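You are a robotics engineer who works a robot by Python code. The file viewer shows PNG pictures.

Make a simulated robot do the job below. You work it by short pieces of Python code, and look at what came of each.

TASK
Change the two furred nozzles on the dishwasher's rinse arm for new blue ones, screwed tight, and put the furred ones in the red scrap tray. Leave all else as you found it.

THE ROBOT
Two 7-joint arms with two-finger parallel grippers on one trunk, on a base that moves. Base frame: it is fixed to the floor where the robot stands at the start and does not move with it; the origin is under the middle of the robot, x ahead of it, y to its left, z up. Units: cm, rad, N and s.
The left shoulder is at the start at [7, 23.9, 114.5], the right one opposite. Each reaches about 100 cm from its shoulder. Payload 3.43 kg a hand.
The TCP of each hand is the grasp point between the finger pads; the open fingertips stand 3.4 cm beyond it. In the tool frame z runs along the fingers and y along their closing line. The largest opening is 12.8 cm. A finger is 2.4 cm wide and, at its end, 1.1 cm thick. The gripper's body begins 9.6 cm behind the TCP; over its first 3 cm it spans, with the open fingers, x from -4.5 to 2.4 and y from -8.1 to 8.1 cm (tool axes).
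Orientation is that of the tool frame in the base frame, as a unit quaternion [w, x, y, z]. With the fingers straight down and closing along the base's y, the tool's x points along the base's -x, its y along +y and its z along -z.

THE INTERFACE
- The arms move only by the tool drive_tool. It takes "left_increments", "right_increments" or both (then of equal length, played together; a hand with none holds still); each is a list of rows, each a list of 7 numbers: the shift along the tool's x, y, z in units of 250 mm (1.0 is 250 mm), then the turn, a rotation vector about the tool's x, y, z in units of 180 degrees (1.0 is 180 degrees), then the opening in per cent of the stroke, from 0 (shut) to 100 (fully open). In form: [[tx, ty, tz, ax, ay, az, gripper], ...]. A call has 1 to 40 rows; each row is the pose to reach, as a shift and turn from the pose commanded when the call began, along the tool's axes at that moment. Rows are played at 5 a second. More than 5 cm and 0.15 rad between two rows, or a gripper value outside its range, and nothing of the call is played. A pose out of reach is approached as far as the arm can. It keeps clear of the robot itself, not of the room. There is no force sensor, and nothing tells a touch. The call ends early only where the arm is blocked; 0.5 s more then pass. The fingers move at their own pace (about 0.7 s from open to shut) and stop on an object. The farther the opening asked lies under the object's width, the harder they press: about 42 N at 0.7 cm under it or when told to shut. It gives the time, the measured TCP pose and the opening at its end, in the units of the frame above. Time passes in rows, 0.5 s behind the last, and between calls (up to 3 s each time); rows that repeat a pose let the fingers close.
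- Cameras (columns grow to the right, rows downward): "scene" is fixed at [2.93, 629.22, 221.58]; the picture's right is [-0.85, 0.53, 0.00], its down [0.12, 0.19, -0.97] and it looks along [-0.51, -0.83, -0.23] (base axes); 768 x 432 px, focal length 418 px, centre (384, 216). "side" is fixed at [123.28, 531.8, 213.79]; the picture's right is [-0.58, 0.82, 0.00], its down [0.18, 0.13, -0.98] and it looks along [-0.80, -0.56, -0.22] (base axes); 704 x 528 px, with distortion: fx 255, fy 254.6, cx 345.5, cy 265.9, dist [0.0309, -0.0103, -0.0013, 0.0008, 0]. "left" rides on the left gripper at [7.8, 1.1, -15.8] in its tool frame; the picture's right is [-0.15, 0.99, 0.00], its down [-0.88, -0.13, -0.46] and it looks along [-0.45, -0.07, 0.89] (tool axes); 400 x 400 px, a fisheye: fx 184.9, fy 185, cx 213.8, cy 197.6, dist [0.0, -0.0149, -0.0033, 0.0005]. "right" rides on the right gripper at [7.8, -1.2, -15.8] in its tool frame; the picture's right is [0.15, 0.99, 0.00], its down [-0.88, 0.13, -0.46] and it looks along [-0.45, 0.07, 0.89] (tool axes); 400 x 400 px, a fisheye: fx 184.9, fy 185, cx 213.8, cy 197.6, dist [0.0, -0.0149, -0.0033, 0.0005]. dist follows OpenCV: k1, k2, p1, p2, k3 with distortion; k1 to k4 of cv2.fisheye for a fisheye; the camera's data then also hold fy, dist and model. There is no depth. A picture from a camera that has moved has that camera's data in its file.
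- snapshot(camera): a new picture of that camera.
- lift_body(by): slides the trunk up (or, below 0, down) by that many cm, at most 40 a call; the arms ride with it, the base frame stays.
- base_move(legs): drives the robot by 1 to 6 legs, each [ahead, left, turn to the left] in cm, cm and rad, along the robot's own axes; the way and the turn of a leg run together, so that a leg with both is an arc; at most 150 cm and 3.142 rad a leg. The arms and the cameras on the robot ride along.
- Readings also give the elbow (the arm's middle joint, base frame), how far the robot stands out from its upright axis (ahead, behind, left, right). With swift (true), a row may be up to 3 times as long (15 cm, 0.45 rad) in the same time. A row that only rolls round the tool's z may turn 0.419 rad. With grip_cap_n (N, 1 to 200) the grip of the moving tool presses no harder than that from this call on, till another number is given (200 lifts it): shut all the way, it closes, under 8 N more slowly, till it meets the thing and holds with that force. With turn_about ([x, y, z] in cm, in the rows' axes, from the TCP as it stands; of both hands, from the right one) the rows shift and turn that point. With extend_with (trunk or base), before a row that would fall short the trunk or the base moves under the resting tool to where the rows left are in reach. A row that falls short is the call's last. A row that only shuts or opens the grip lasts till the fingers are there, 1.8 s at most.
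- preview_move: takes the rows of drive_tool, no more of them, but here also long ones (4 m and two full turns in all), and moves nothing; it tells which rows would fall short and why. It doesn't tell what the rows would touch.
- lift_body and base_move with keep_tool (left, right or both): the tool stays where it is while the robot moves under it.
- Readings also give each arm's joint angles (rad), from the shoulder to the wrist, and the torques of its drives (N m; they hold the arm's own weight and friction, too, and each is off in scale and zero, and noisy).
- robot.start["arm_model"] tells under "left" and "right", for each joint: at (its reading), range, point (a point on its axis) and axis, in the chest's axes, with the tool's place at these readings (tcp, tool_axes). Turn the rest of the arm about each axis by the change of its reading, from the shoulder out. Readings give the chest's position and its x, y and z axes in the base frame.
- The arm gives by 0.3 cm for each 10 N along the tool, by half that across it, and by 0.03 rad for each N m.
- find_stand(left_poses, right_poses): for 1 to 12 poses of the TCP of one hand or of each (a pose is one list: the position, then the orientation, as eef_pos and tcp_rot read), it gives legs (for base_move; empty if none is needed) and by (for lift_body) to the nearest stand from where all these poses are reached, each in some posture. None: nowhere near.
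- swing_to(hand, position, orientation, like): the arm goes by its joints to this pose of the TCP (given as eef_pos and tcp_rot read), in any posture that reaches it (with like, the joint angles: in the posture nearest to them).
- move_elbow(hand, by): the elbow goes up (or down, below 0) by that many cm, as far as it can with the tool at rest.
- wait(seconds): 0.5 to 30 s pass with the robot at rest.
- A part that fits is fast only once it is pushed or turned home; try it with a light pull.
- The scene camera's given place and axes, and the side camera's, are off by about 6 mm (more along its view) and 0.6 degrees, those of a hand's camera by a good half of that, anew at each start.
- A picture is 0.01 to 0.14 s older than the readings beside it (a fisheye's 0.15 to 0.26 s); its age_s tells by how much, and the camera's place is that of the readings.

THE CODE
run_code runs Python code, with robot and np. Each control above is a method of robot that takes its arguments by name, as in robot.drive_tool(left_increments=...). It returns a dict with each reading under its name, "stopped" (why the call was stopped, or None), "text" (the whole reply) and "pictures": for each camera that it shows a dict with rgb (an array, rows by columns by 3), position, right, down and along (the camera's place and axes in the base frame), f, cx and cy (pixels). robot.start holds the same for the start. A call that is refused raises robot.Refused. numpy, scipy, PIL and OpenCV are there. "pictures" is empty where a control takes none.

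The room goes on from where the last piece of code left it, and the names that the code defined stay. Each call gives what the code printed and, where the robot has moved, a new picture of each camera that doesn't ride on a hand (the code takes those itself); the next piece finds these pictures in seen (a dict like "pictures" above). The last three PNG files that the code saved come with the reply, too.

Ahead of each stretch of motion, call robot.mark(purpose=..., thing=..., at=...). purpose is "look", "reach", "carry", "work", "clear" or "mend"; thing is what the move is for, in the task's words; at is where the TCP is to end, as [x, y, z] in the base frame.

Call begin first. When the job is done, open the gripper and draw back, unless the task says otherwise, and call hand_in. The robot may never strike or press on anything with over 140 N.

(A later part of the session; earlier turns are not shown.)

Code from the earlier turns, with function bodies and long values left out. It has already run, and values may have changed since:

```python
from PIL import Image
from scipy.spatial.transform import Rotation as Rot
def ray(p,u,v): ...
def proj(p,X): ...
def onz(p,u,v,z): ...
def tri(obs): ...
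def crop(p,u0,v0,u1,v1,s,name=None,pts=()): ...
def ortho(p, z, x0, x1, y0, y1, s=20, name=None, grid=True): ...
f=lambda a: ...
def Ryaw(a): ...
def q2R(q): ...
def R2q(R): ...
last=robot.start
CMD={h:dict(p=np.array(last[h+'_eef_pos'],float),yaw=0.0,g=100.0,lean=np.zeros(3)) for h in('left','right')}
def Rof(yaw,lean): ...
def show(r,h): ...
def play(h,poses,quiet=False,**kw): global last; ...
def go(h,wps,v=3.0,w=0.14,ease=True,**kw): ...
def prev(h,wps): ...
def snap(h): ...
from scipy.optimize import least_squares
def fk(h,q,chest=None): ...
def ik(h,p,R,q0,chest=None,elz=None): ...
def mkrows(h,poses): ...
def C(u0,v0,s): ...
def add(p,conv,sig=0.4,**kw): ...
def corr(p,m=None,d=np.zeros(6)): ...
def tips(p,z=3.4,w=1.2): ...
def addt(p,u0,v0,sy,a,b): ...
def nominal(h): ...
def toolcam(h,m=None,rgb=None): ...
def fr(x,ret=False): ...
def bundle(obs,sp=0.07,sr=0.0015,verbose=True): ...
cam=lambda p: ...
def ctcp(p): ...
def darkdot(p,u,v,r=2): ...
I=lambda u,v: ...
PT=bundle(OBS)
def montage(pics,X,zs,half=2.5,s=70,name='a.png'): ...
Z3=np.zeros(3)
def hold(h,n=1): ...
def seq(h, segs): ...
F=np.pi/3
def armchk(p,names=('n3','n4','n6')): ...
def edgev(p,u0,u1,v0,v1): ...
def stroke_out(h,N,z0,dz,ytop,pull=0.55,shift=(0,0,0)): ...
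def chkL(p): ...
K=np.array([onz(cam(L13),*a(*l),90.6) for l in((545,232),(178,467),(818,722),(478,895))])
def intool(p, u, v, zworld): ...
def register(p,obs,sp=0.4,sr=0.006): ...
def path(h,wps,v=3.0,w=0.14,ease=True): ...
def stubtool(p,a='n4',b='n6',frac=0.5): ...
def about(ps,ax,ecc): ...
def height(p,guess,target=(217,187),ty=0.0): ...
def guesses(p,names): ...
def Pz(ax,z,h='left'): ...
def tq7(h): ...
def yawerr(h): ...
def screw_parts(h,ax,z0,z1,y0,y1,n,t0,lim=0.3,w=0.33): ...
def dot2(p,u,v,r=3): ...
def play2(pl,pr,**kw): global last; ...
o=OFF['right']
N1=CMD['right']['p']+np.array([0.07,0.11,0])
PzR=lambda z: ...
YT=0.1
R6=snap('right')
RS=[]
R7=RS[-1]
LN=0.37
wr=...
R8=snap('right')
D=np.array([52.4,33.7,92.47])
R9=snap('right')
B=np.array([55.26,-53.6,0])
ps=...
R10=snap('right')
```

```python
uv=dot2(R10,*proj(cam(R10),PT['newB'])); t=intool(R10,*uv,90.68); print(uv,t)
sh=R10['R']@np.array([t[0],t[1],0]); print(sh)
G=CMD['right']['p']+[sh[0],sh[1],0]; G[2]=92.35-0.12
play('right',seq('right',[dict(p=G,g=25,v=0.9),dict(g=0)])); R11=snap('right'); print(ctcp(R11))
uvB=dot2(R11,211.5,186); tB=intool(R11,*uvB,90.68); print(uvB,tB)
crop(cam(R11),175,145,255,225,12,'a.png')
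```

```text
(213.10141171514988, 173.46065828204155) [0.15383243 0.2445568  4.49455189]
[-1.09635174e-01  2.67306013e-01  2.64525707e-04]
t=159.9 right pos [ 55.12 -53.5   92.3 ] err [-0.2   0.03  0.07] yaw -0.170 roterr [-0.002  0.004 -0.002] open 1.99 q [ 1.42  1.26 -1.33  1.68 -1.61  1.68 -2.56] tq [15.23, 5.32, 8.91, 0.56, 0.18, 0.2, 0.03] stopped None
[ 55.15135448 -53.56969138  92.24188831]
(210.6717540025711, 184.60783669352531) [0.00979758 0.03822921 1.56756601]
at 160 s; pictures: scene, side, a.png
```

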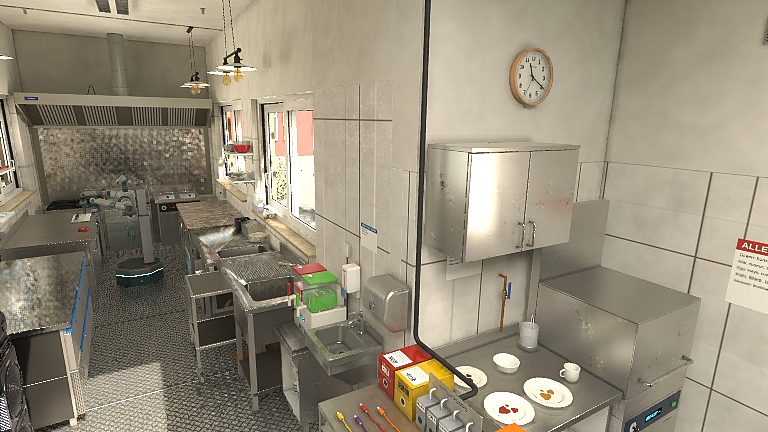

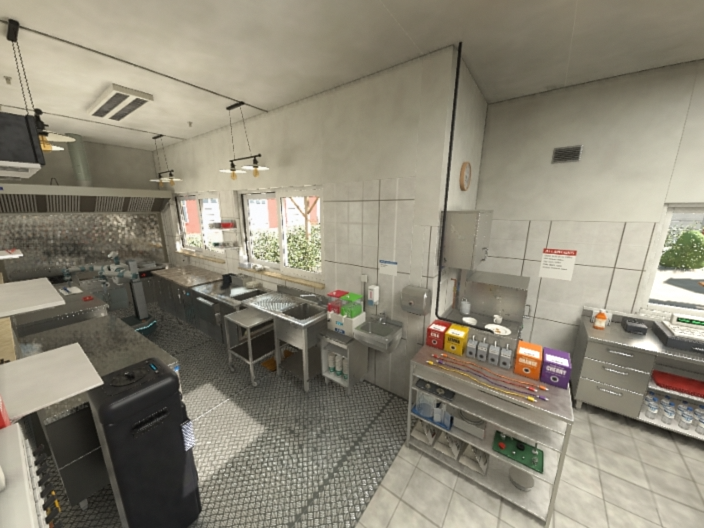

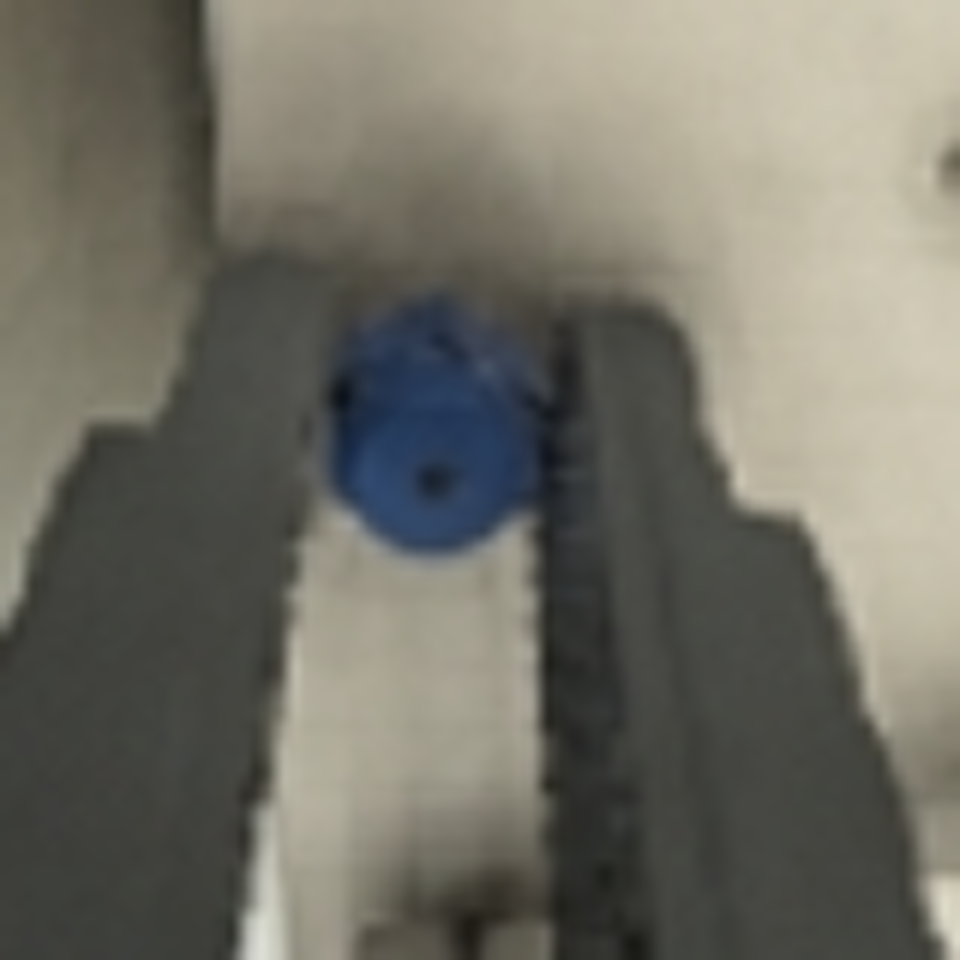

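```python
robot.mark(purpose='carry',thing='new blue nozzle (second) to the bare stub',at=[62.6,-50.8,94.7])
Q1=Pz(N1,96.15,'right')+[0.0,-0.03,0]
play('right',seq('right',[[dict(p=G+[0.3,0.1,3.2],yaw=-0.12,v=1.6),dict(p=np.r_[G[:2]+[2.5,1.0],96.9],yaw=-0.03,v=2.2),dict(p=Q1+[-0.8,-0.3,0.6],yaw=0.08,v=2.0),dict(p=Q1,yaw=YT,v=0.8,soft=1)],'hold'])); R12=snap('right'); print(ctcp(R12))
def stubR(p):
    c=cam(p); T={}
    for n in('r_n2','r_n3'):
        uv=dot2(p,*proj(c,PT[n]),4); T[n]=intool(p,*uv,92.8); print(n,np.round(uv,2),proj(c,PT[n]).round(2),onz(c,*uv,92.8).round(2),T[n].round(2))
    d=T['r_n2']-T['r_n3']; s=T['r_n2']+d/np.linalg.norm(d)*6; print('span',np.linalg.norm(d).round(2),'stub',s.round(2)); return s
for p in(R6,RS[0],R7): stubR(p)
print('now'); s=stubR(R12); print(dot2(R12,210.7,184.6))
crop(cam(R12),175,135,325,215,9,'a.png',[[62.6,-50.78,z] for z in(90.7,91.7)])
```

```text
t=162.5 right pos [ 62.73 -50.82  96.26] err [-0.01  0.09  0.17] yaw 0.100 roterr [-0.004  0.002 -0.004] open 1.99 q [ 1.53  1.07 -1.34  1.45 -1.62  1.76 -2.86] tq [19.19, 0.47, 8.72, 0.57, 0.02, -0.04, 0.05] stopped None
[ 62.6419691  -50.77923222  96.29579302]
r_n2 [264.77 195.16] [264.65 195.58] [ 62.47 -44.82  92.8 ] [-0.36  5.98  1.66]
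r_n3 [308.5  205.79] [308.46 206.52] [ 62.39 -38.84  92.8 ] [-0.88 11.95  1.66]
span 5.98 stub [0.17 0.01 1.66]
r_n2 [264.41 194.63] [263.28 194.42] [ 62.51 -44.68  92.8 ] [-0.43  6.04  1.95]
r_n3 [308.1  205.02] [306.86 205.46] [ 62.39 -38.65  92.8 ] [-0.93 12.06  1.96]
span 6.04 stub [0.06 0.06 1.93]
r_n2 [261.68 191.3 ] [261.37 191.03] [ 62.54 -44.77  92.8 ] [-0.5   5.96  2.89]
r_n3 [304.2  202.44] [303.81 202.04] [ 62.53 -38.71  92.8 ] [-1.11 11.99  2.88]
span 6.06 stub [ 0.09 -0.01  2.9 ]
now
r_n2 [261.62 188.76] [260.7  188.76] [ 62.49 -44.71  92.8 ] [-0.44  6.07  3.47]
r_n3 [303.39 199.52] [302.52 199.51] [ 62.46 -38.67  92.8 ] [-0.99 12.08  3.45]
span 6.04 stub [0.1 0.1 3.5]
(210.72734174132347, 184.59860709309578)
at 162 s; pictures: scene, side, a.png
```

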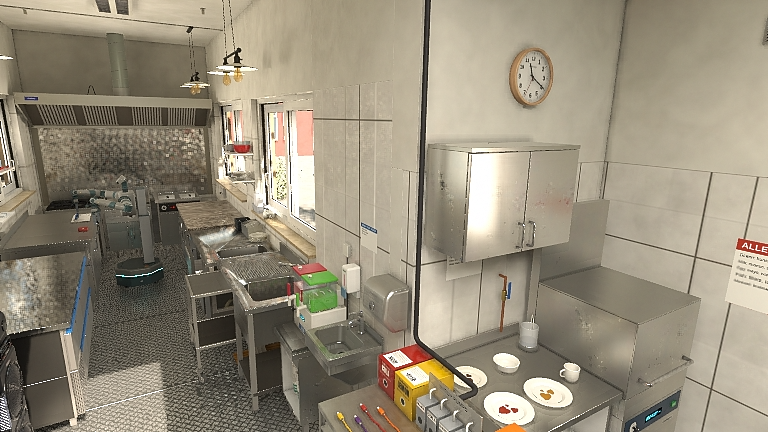

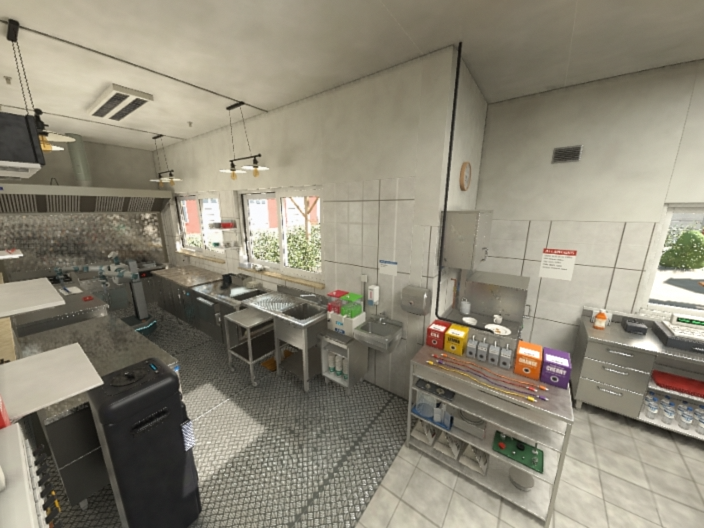

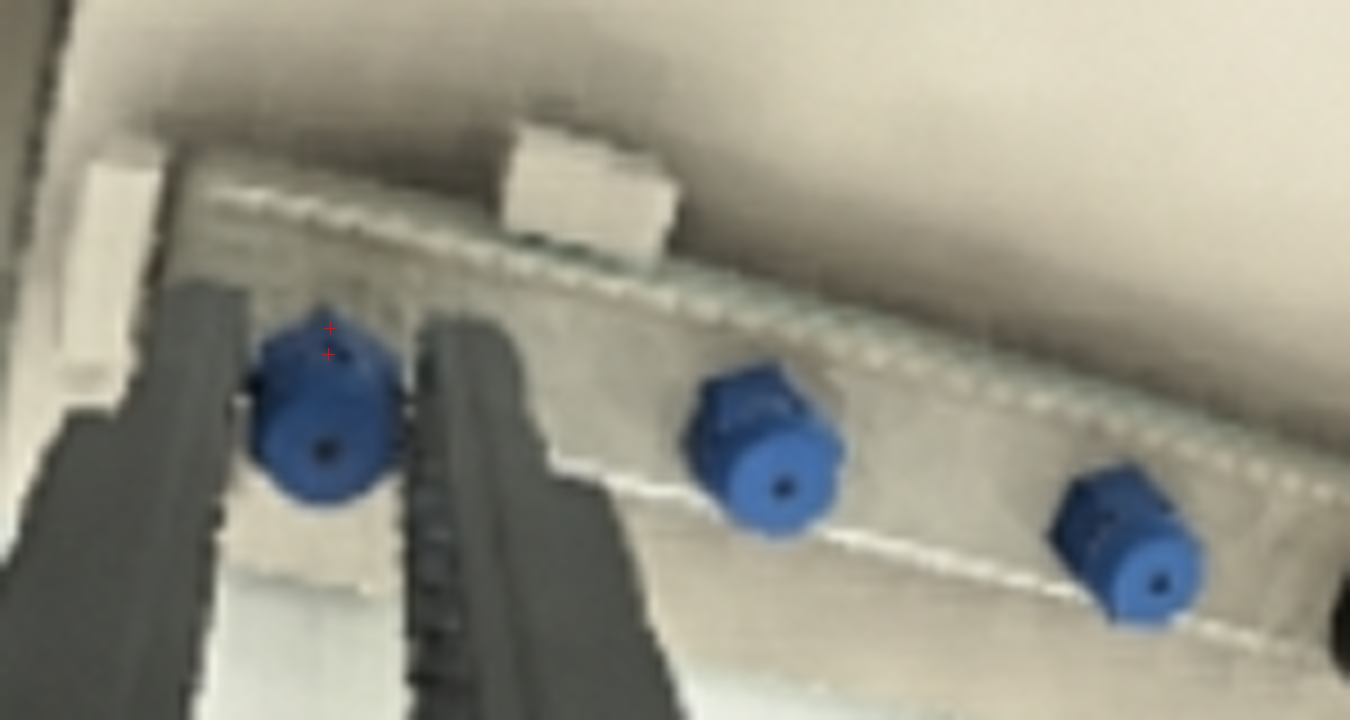

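```python
Q2=Q1+[-0.08,0.03,0]; Q2[2]=94.38+o[2]
Qa=Q2.copy(); Qa[2]=95.7+o[2]
play('right',seq('right',[[dict(p=Qa,v=0.35),dict(p=Q2,v=0.4,soft=1)],'hold'])); R13=snap('right'); print(ctcp(R13))
stubR(R13); print(dot2(R13,210.7,184.6))
ARMR={'r_n2':np.array([0,6.0,0]),'r_n3':np.array([0,12.0,0])}
def heightR(p,target=(210.7,184.8)):
    c=cam(p); uv={n:np.array(dot2(p,*proj(c,PT[n]),4)) for n in ARMR}; t=np.array(dot2(p,*target))
    def W(x,v): return np.array([62.56,-50.78,92.8])+x[:3]+Rot.from_euler('z',x[3]).apply(v)
    def fr(x): return np.r_[np.ravel([proj(c,W(x,ARMR[n]))-u for n,u in uv.items()])/.15,(proj(c,W(x,[0,0,x[4]]))-t)/.15,x[2]/.3]
    s=least_squares(fr,np.zeros(5)); print('arm shift',s.x[:4].round(3),'height',s.x[4].round(3),'res',(s.fun*.15).round(2)); return s.x
heightR(R13)
crop(cam(R13),175,135,325,215,9,'a.png')
```

```text
t=164.5 right pos [ 62.5  -50.68  94.69] err [-0.16  0.2   0.37] yaw 0.100 roterr [-0.006  0.002 -0.006] open 1.98 q [ 1.5   1.07 -1.35  1.46 -1.63  1.73 -2.86] tq [14.36, -1.89, 5.62, 0.78, 0.92, -0.56, -0.02] stopped None
[ 62.64439025 -50.88885398  94.6857419 ]
r_n2 [263.79 195.67] [264.82 195.31] [ 62.59 -44.92  92.8 ] [-0.52  5.96  1.85]
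r_n3 [307.35 206.24] [308.43 206.17] [ 62.54 -38.94  92.8 ] [-1.04 11.92  1.81]
span 5.98 stub [-0.01 -0.01  1.89]
(210.38192281126976, 184.69349485635757)
arm shift [ 0.122 -0.1   -0.082  0.009] height 0.312 res [ 0.   -0.    0.    0.   -0.   -0.   -0.04]
at 165 s; pictures: scene, side, a.png
```

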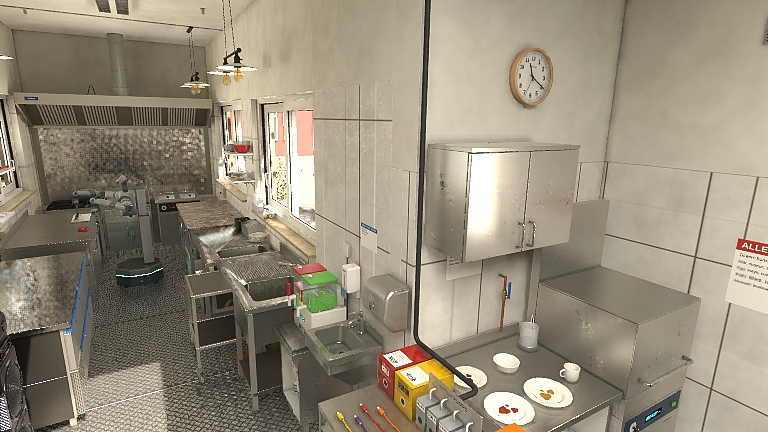

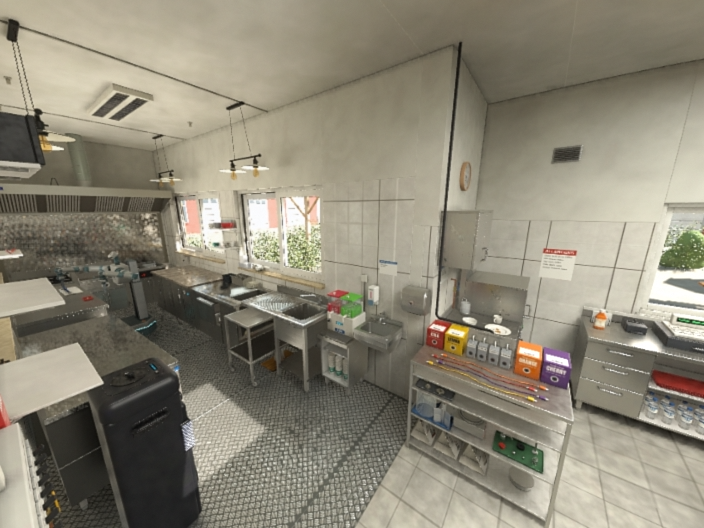

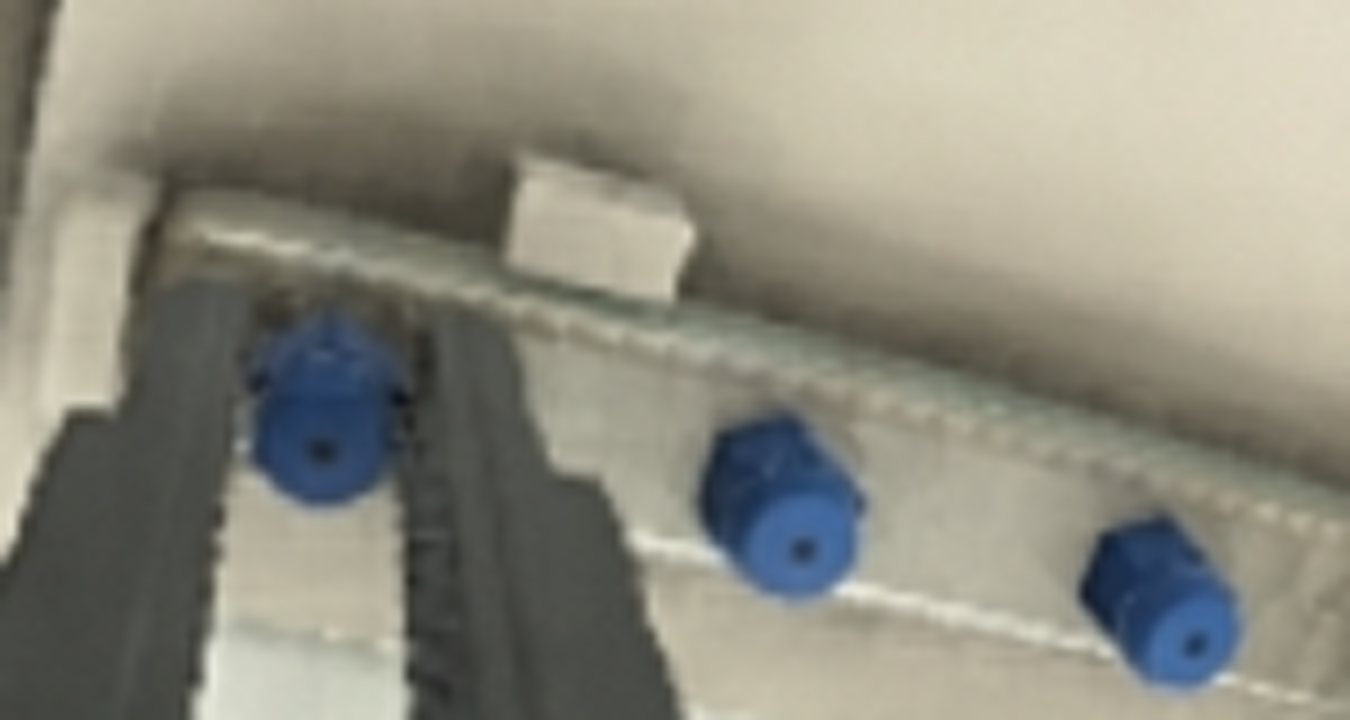

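```python
robot.mark(purpose='work',thing='new blue nozzle (right one): screw in',at=[62.6,-50.8,94.35])
AXR=Q2+[0.04,0,0]; PzR=lambda z:Pz(AXR,z,'right'); YB=-5.63
play('right',seq('right',[[dict(p=PzR(94.38),yaw=-0.7,w=0.22),dict(p=PzR(94.3),yaw=YB,w=0.38)]]))
play('right',seq('right',[dict(g=24),dict(p=PzR(94.5),yaw=YB+5*F,w=0.4),dict(g=0)])); R14=snap('right'); heightR(R14)
assert abs(last['right_opening']-1.97)<0.08
play('right',seq('right',[dict(p=PzR(94.37),yaw=YB,w=0.39)]))
play('right',seq('right',[dict(g=24),dict(p=PzR(94.42),yaw=YB+5*F,w=0.4),dict(g=0)])); R15=snap('right'); heightR(R15)
Image.fromarray(np.vstack([crop(cam(p),175,125,325,205,8) for p in(R14,R15)])).save('a.png')
```

```text
t=168.7 right pos [ 62.47 -50.85  94.7 ] err [-0.23  0.03  0.46] yaw -5.630 roterr [-0.003  0.003  0.   ] open 1.98 q [ 1.43  1.06 -1.23  1.46 -1.67  1.77  2.86] tq [16.03, -0.46, 7.12, 0.61, 0.3, -1.68, 0.05] stopped None
t=173.1 right pos [ 62.69 -50.79  94.55] err [-0.01  0.09  0.11] yaw -0.394 roterr [0.001 0.004 0.004] open 1.98 q [ 1.5   1.07 -1.34  1.46 -1.62  1.74 -2.37] tq [19.69, 1.26, 8.84, 0.31, 0.05, -0.03, 0.03] stopped None
arm shift [ 0.045  0.031 -0.045  0.009] height 0.259 res [-0.01 -0.    0.01  0.    0.    0.   -0.02]
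t=176.7 right pos [ 62.5  -50.81  94.53] err [-0.2   0.07  0.22] yaw -5.630 roterr [-0.004  0.001 -0.001] open 1.98 q [ 1.43  1.06 -1.25  1.46 -1.66  1.77  2.86] tq [18.12, 1.44, 8.31, 0.54, 0.11, -0.48, 0.07] stopped None
t=181.1 right pos [ 62.54 -50.76  94.58] err [-0.16  0.12  0.22] yaw -0.394 roterr [ 0.     0.    -0.003] open 1.98 q [ 1.49  1.07 -1.33  1.46 -1.63  1.73 -2.37] tq [19.99, 1.55, 9.24, 1.04, 0.51, -0.16, 0.1] stopped None
arm shift [ 0.081 -0.025 -0.06   0.01 ] height 0.184 res [ 0.02  0.   -0.01 -0.   -0.01 -0.   -0.03]
at 181 s; pictures: scene, side, a.png
```

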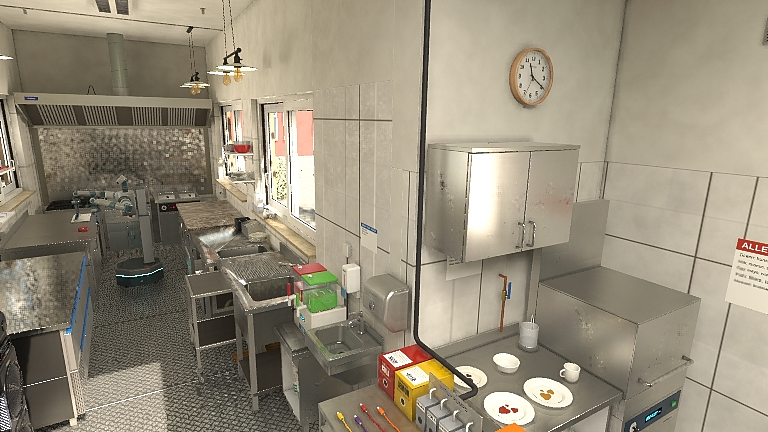

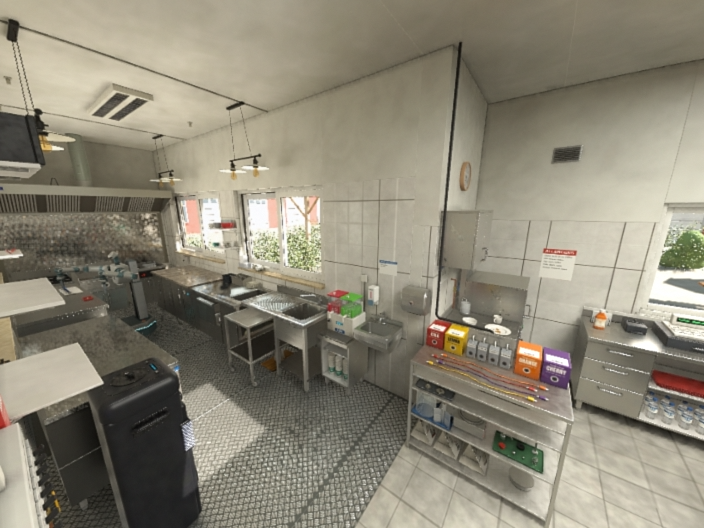

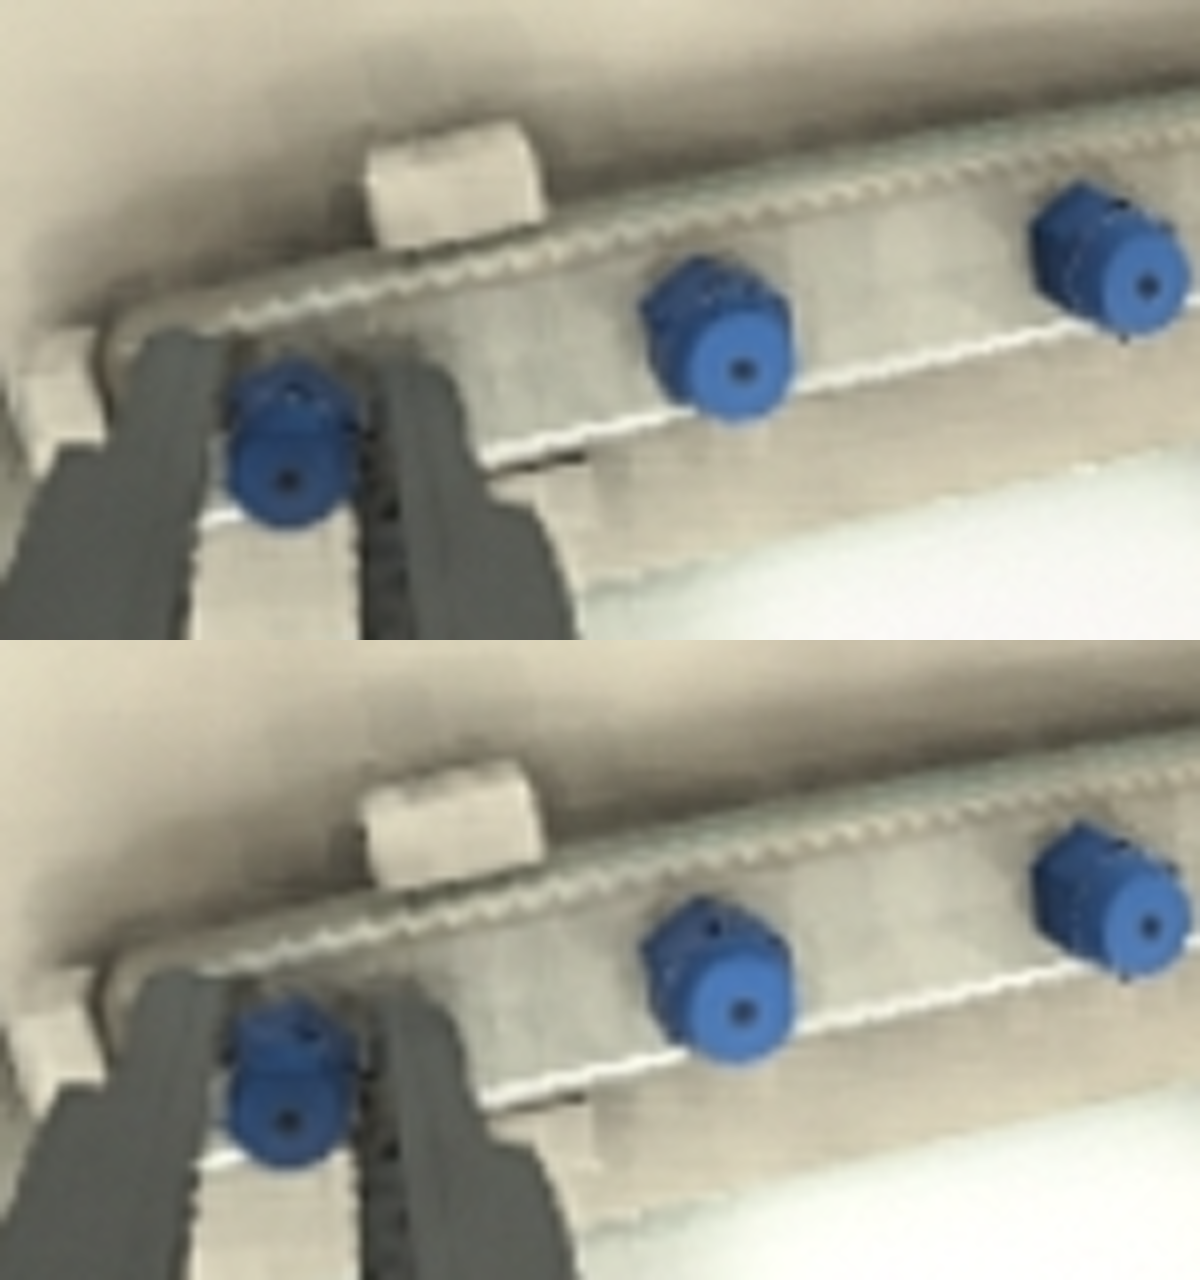

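```python
play('right',seq('right',[dict(p=PzR(94.31),yaw=YB,w=0.39)]))
assert abs(last['right_opening']-1.98)<0.03
play('right',seq('right',[dict(g=24),dict(p=PzR(94.35),yaw=YB+4*F,w=0.4),dict(g=0)])); R16=snap('right'); heightR(R16)
y=YB+4*F
play('right',seq('right',[dict(p=PzR(94.3),yaw=y-3.0,w=0.3)])); R17=snap('right')
Image.fromarray(np.hstack([crop(cam(p),170,130,255,215,8) for p in(R16,R17)])).save('a.png')
```

```text
t=184.8 right pos [ 62.54 -50.81  94.48] err [-0.16  0.07  0.23] yaw -5.630 roterr [-0.001 -0.003 -0.001] open 1.98 q [ 1.44  1.07 -1.26  1.47 -1.66  1.75  2.87] tq [18.18, 0.88, 8.42, 1.63, 1.16, -0.22, 0.04] stopped None
t=188.6 right pos [ 62.51 -50.78  94.51] err [-0.19  0.1   0.22] yaw -1.441 roterr [-0.003 -0.     0.002] open 1.98 q [ 1.49  1.08 -1.34  1.46 -1.63  1.73 -1.32] tq [19.45, 2.17, 8.72, 0.36, 0.2, 0.45, 0.07] stopped None
arm shift [-0.071  0.005 -0.005  0.004] height 0.139 res [ 0.05  0.   -0.02 -0.   -0.02 -0.   -0.  ]
t=191.6 right pos [ 62.54 -50.76  94.49] err [-0.16  0.12  0.25] yaw -4.441 roterr [ 0.004  0.002 -0.002] open 1.83 q [ 1.47  1.07 -1.31  1.46 -1.64  1.74  1.68] tq [19.11, 4.07, 9.11, 0.75, 0.09, 0.34, -0.1] stopped None
at 192 s; pictures: scene, side, a.png
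```

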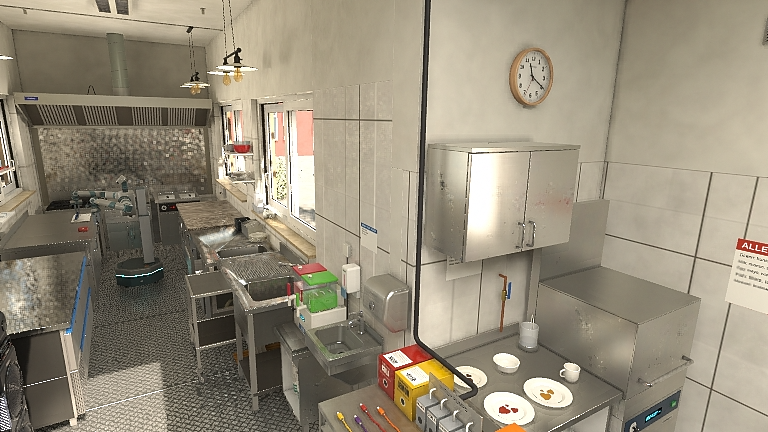

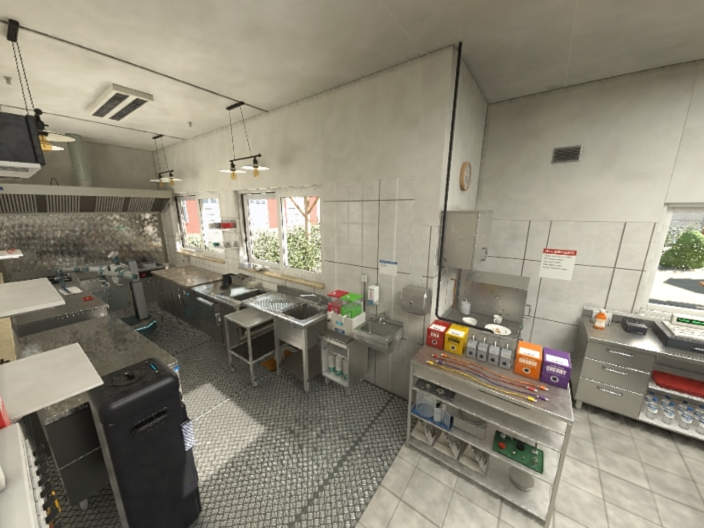

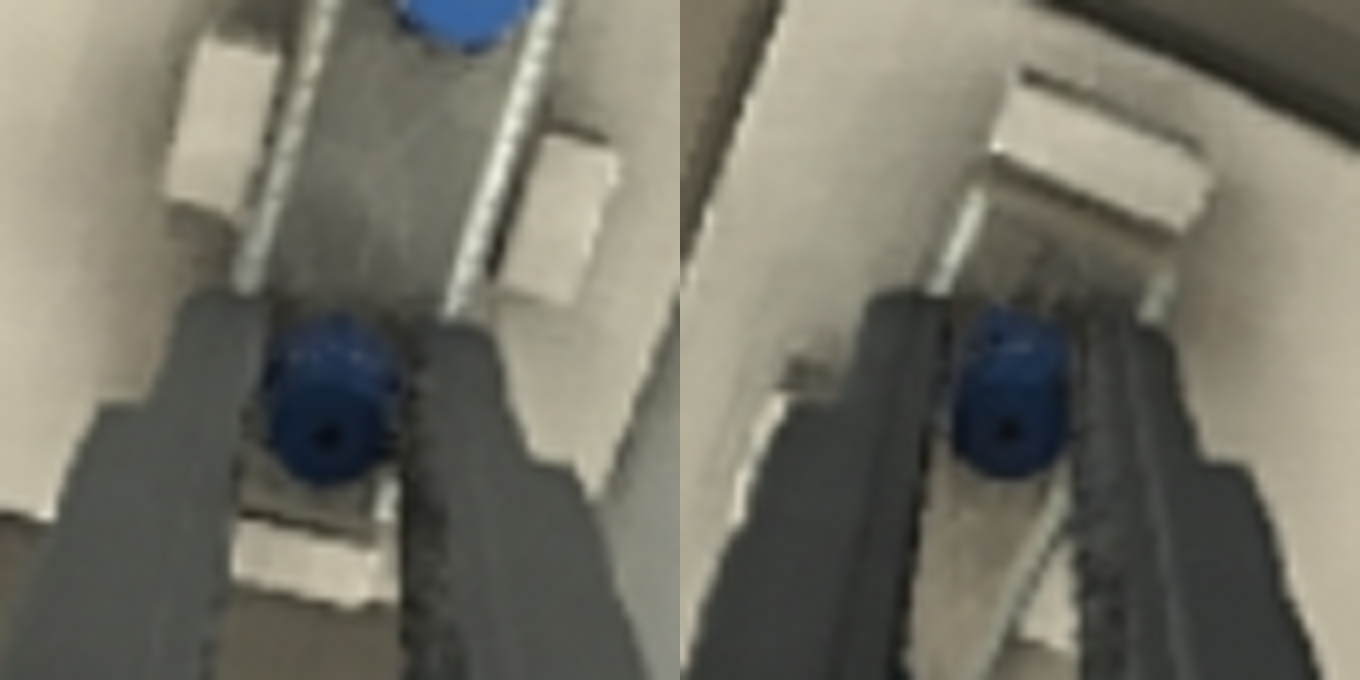

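```python
play('right',seq('right',[[dict(yaw=CMD['right']['yaw']-0.47,w=0.12,soft=1)]])); R18=snap('right'); print(ctcp(R18))
crop(cam(R18),150,110,290,270,7,'a.png',[PT[k] for k in('r_n2','b4','b5','cC')])
```

```text
t=193.2 right pos [ 62.59 -50.74  94.49] err [-0.11  0.14  0.25] yaw -4.911 roterr [-0.003  0.     0.016] open 1.92 q [ 1.46  1.07 -1.29  1.46 -1.65  1.75  2.13] tq [19.61, 1.67, 9.55, 0.31, 0.34, -0.18, 0.51] stopped None
[ 62.66369366 -50.65930805  94.35101669]
at 193 s; pictures: scene, side, a.png
```

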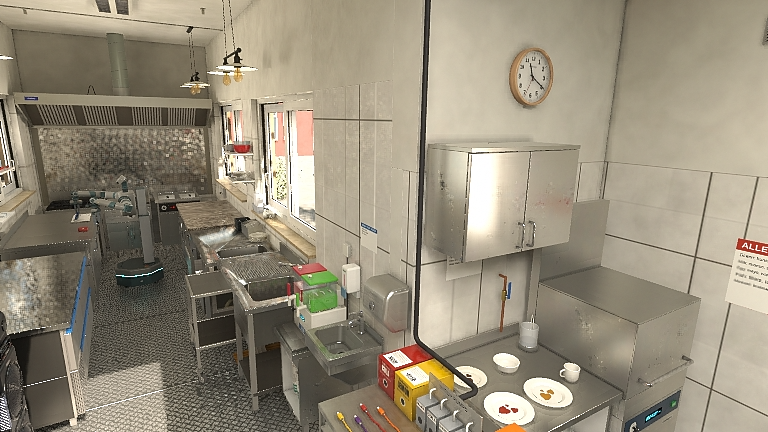

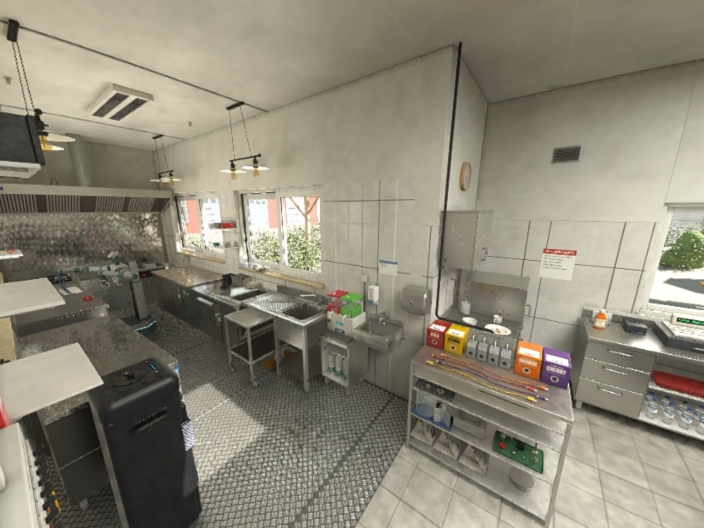

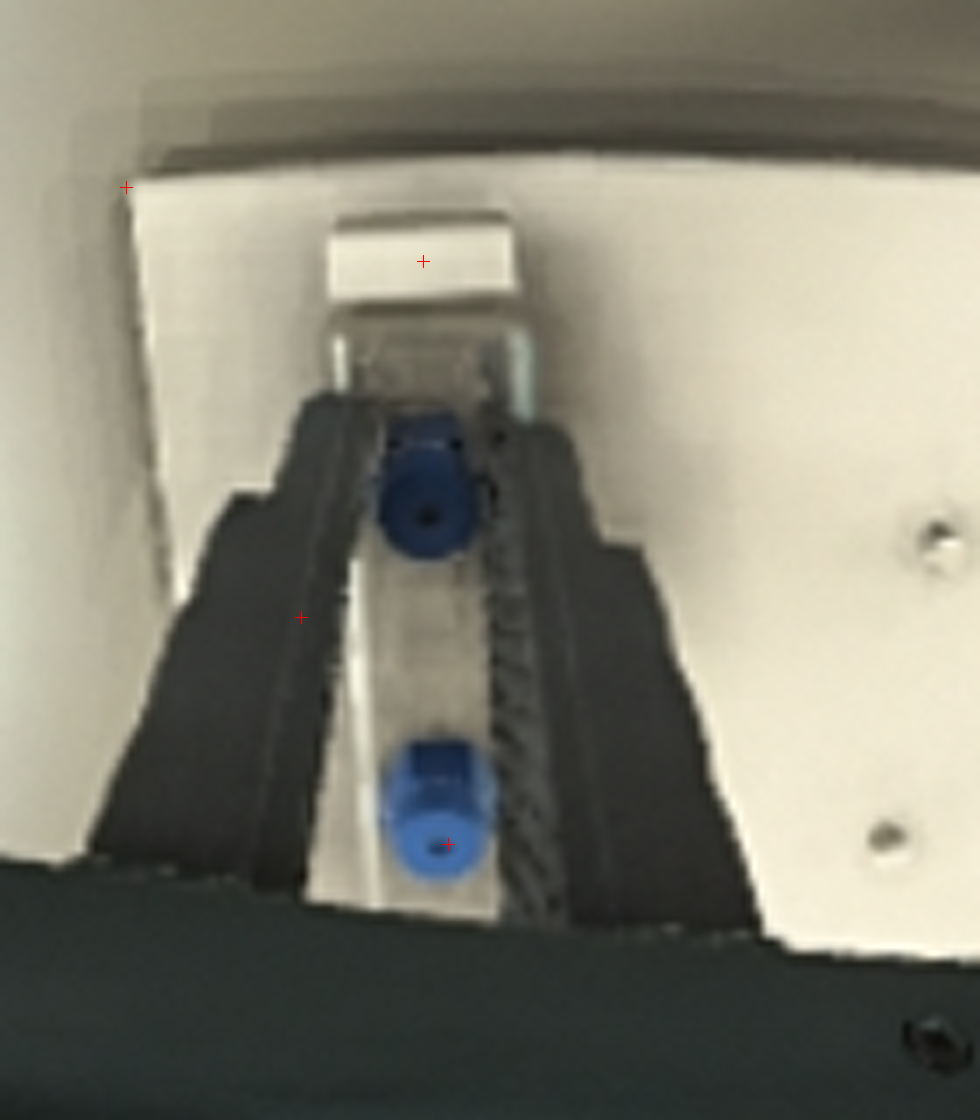

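```python
robot.mark(purpose='clear',thing='new blue nozzle (right one)',at=[48,-48,104.5])
play('right',seq('right',[dict(g=26),[dict(p=PzR(98.5),v=1.8,g=34),dict(p=[58,-50,103],v=3,g=70),dict(p=[48,-48,104.5],v=3.5,g=100,soft=1)]])); R19=snap('right'); L26=snap('left')
crop(R19,0,0,400,400,3,'a.png'); crop(L26,0,0,400,400,3,'b.png'); ortho(cam(R19),92.8,44,72,-60,-6,24,'c.png')
```

```text
t=196.3 right pos [ 47.97 -47.82 104.62] err [-0.03  0.18  0.12] yaw -4.911 roterr [-0.004 -0.001 -0.001] open 12.61 q [ 1.63  1.31 -1.24  1.94 -1.41  1.93  2.43] tq [13.63, -1.86, 8.42, -1.1, 0.19, 0.22, -0.02] stopped None
at 196 s; pictures: scene, side, a.png, b.png, c.png
```

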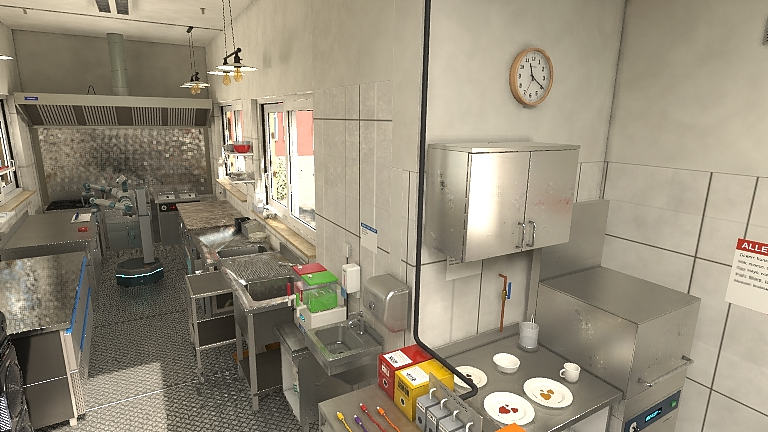

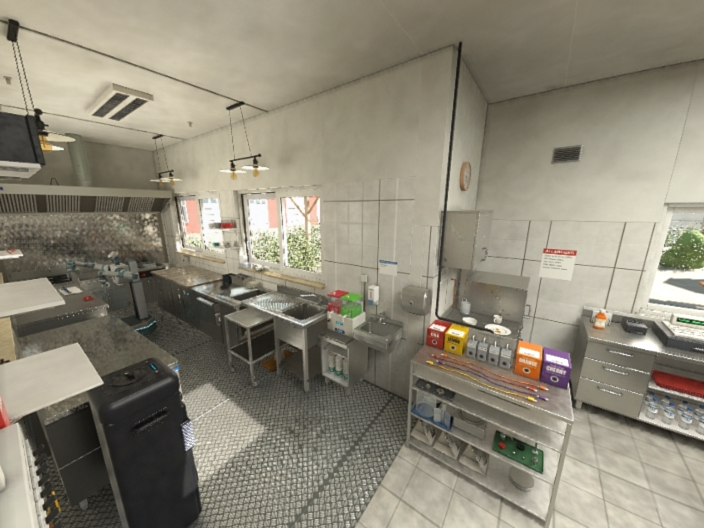

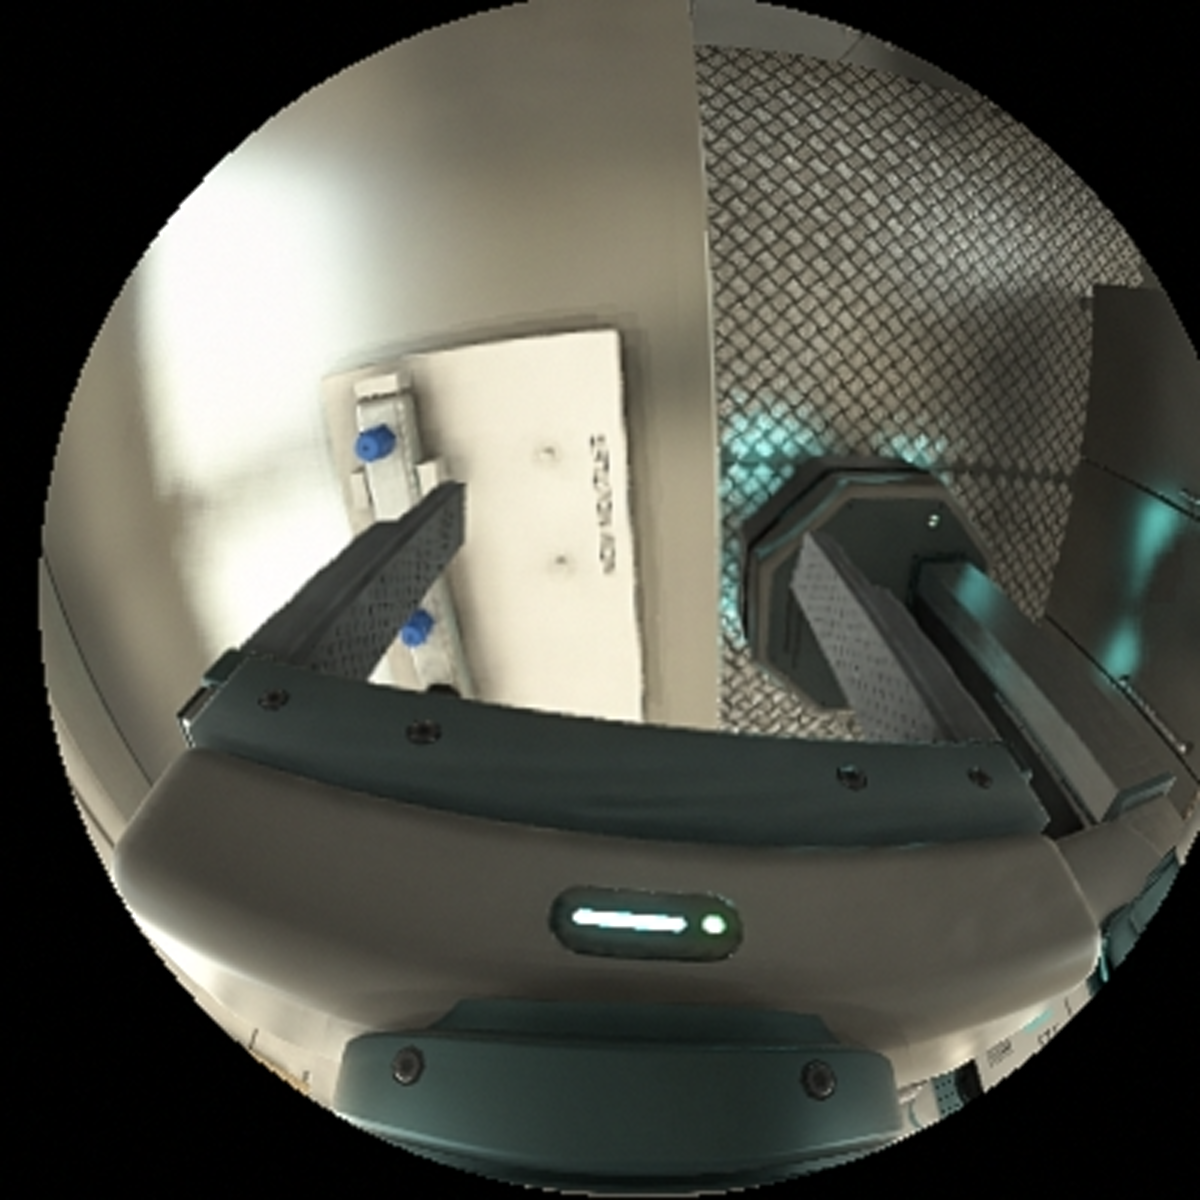

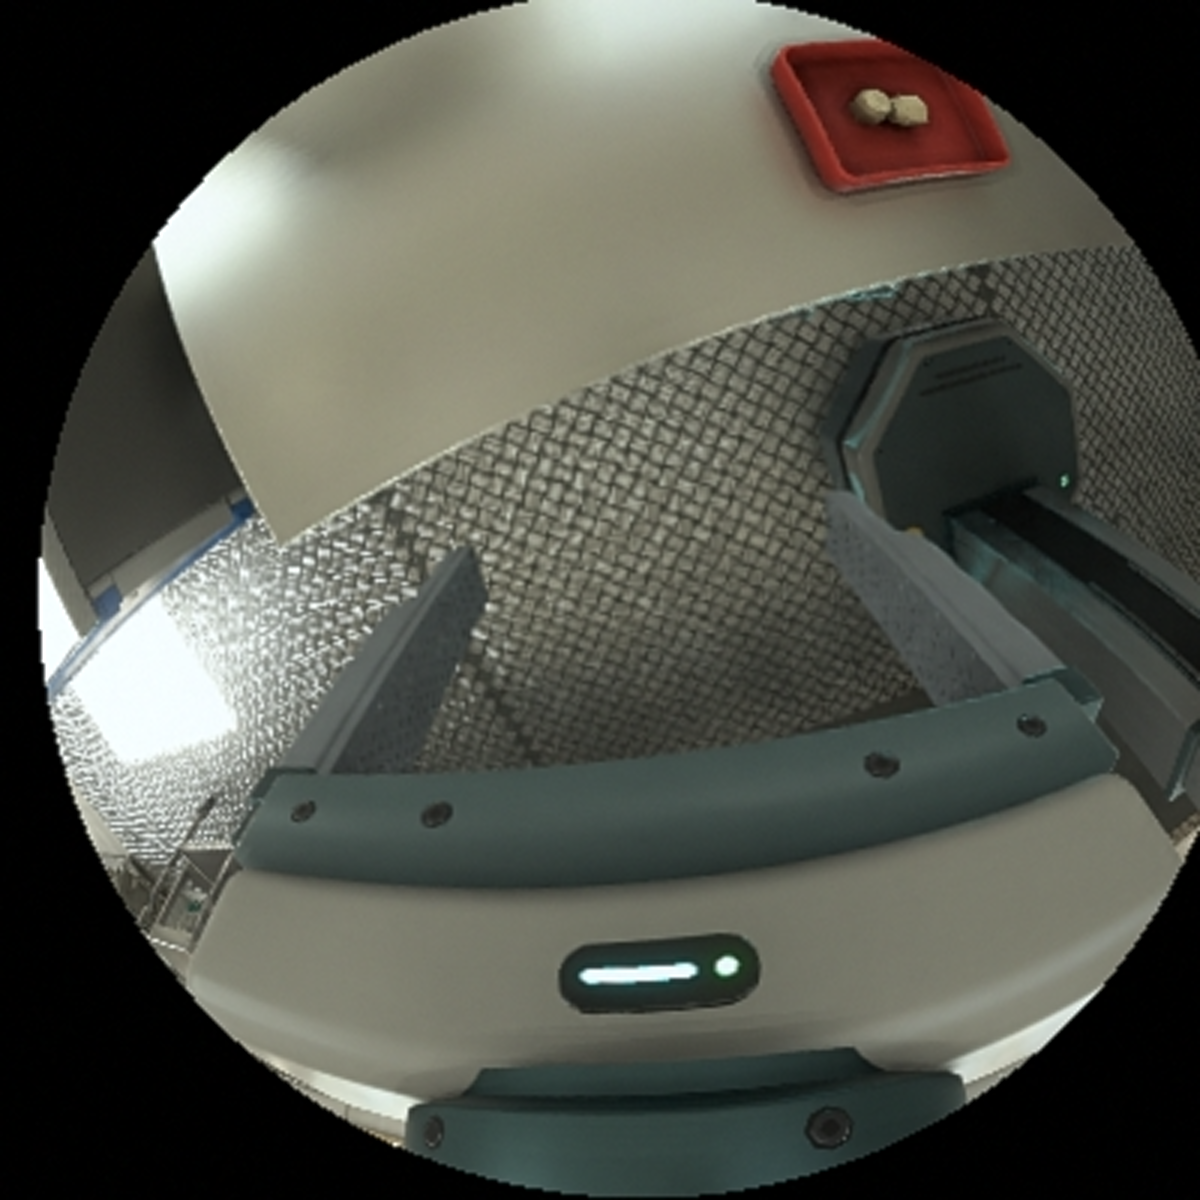

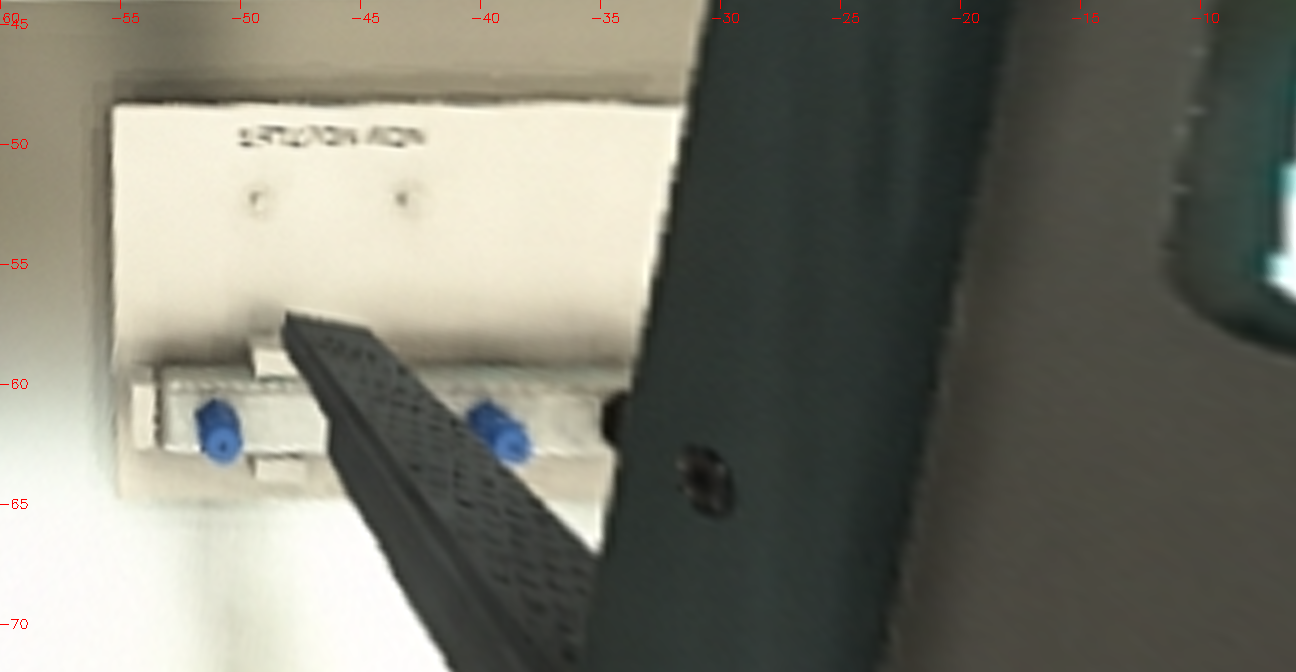

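```python
c=cam(R19)
for n,X in(('n1',[62.6,-50.75,92.8]),('n3',PT['r_n3'])):
    uv=dot2(R19,*proj(c,X),3); print(n,onz(c,*uv,92.8).round(2))
print('n1 top',tri([(c,*dot2(R19,*proj(c,[62.6,-50.75,92.8]),3)),(cam(R18),*dot2(R18,211,183.3))]))
crop(R15,150,90,400,240,5,'a.png'); crop(R12,180,140,400,260,6,'b.png')
```

```text
n1 [ 62.65 -50.71  92.8 ]
n3 [ 62.78 -38.35  92.8 ]
n1 top (array([ 62.63376354, -50.74660592,  92.76983721]), [array([ 0.12, -0.24]), array([-0.19,  0.37])])
at 196 s; pictures: a.png, b.png
```

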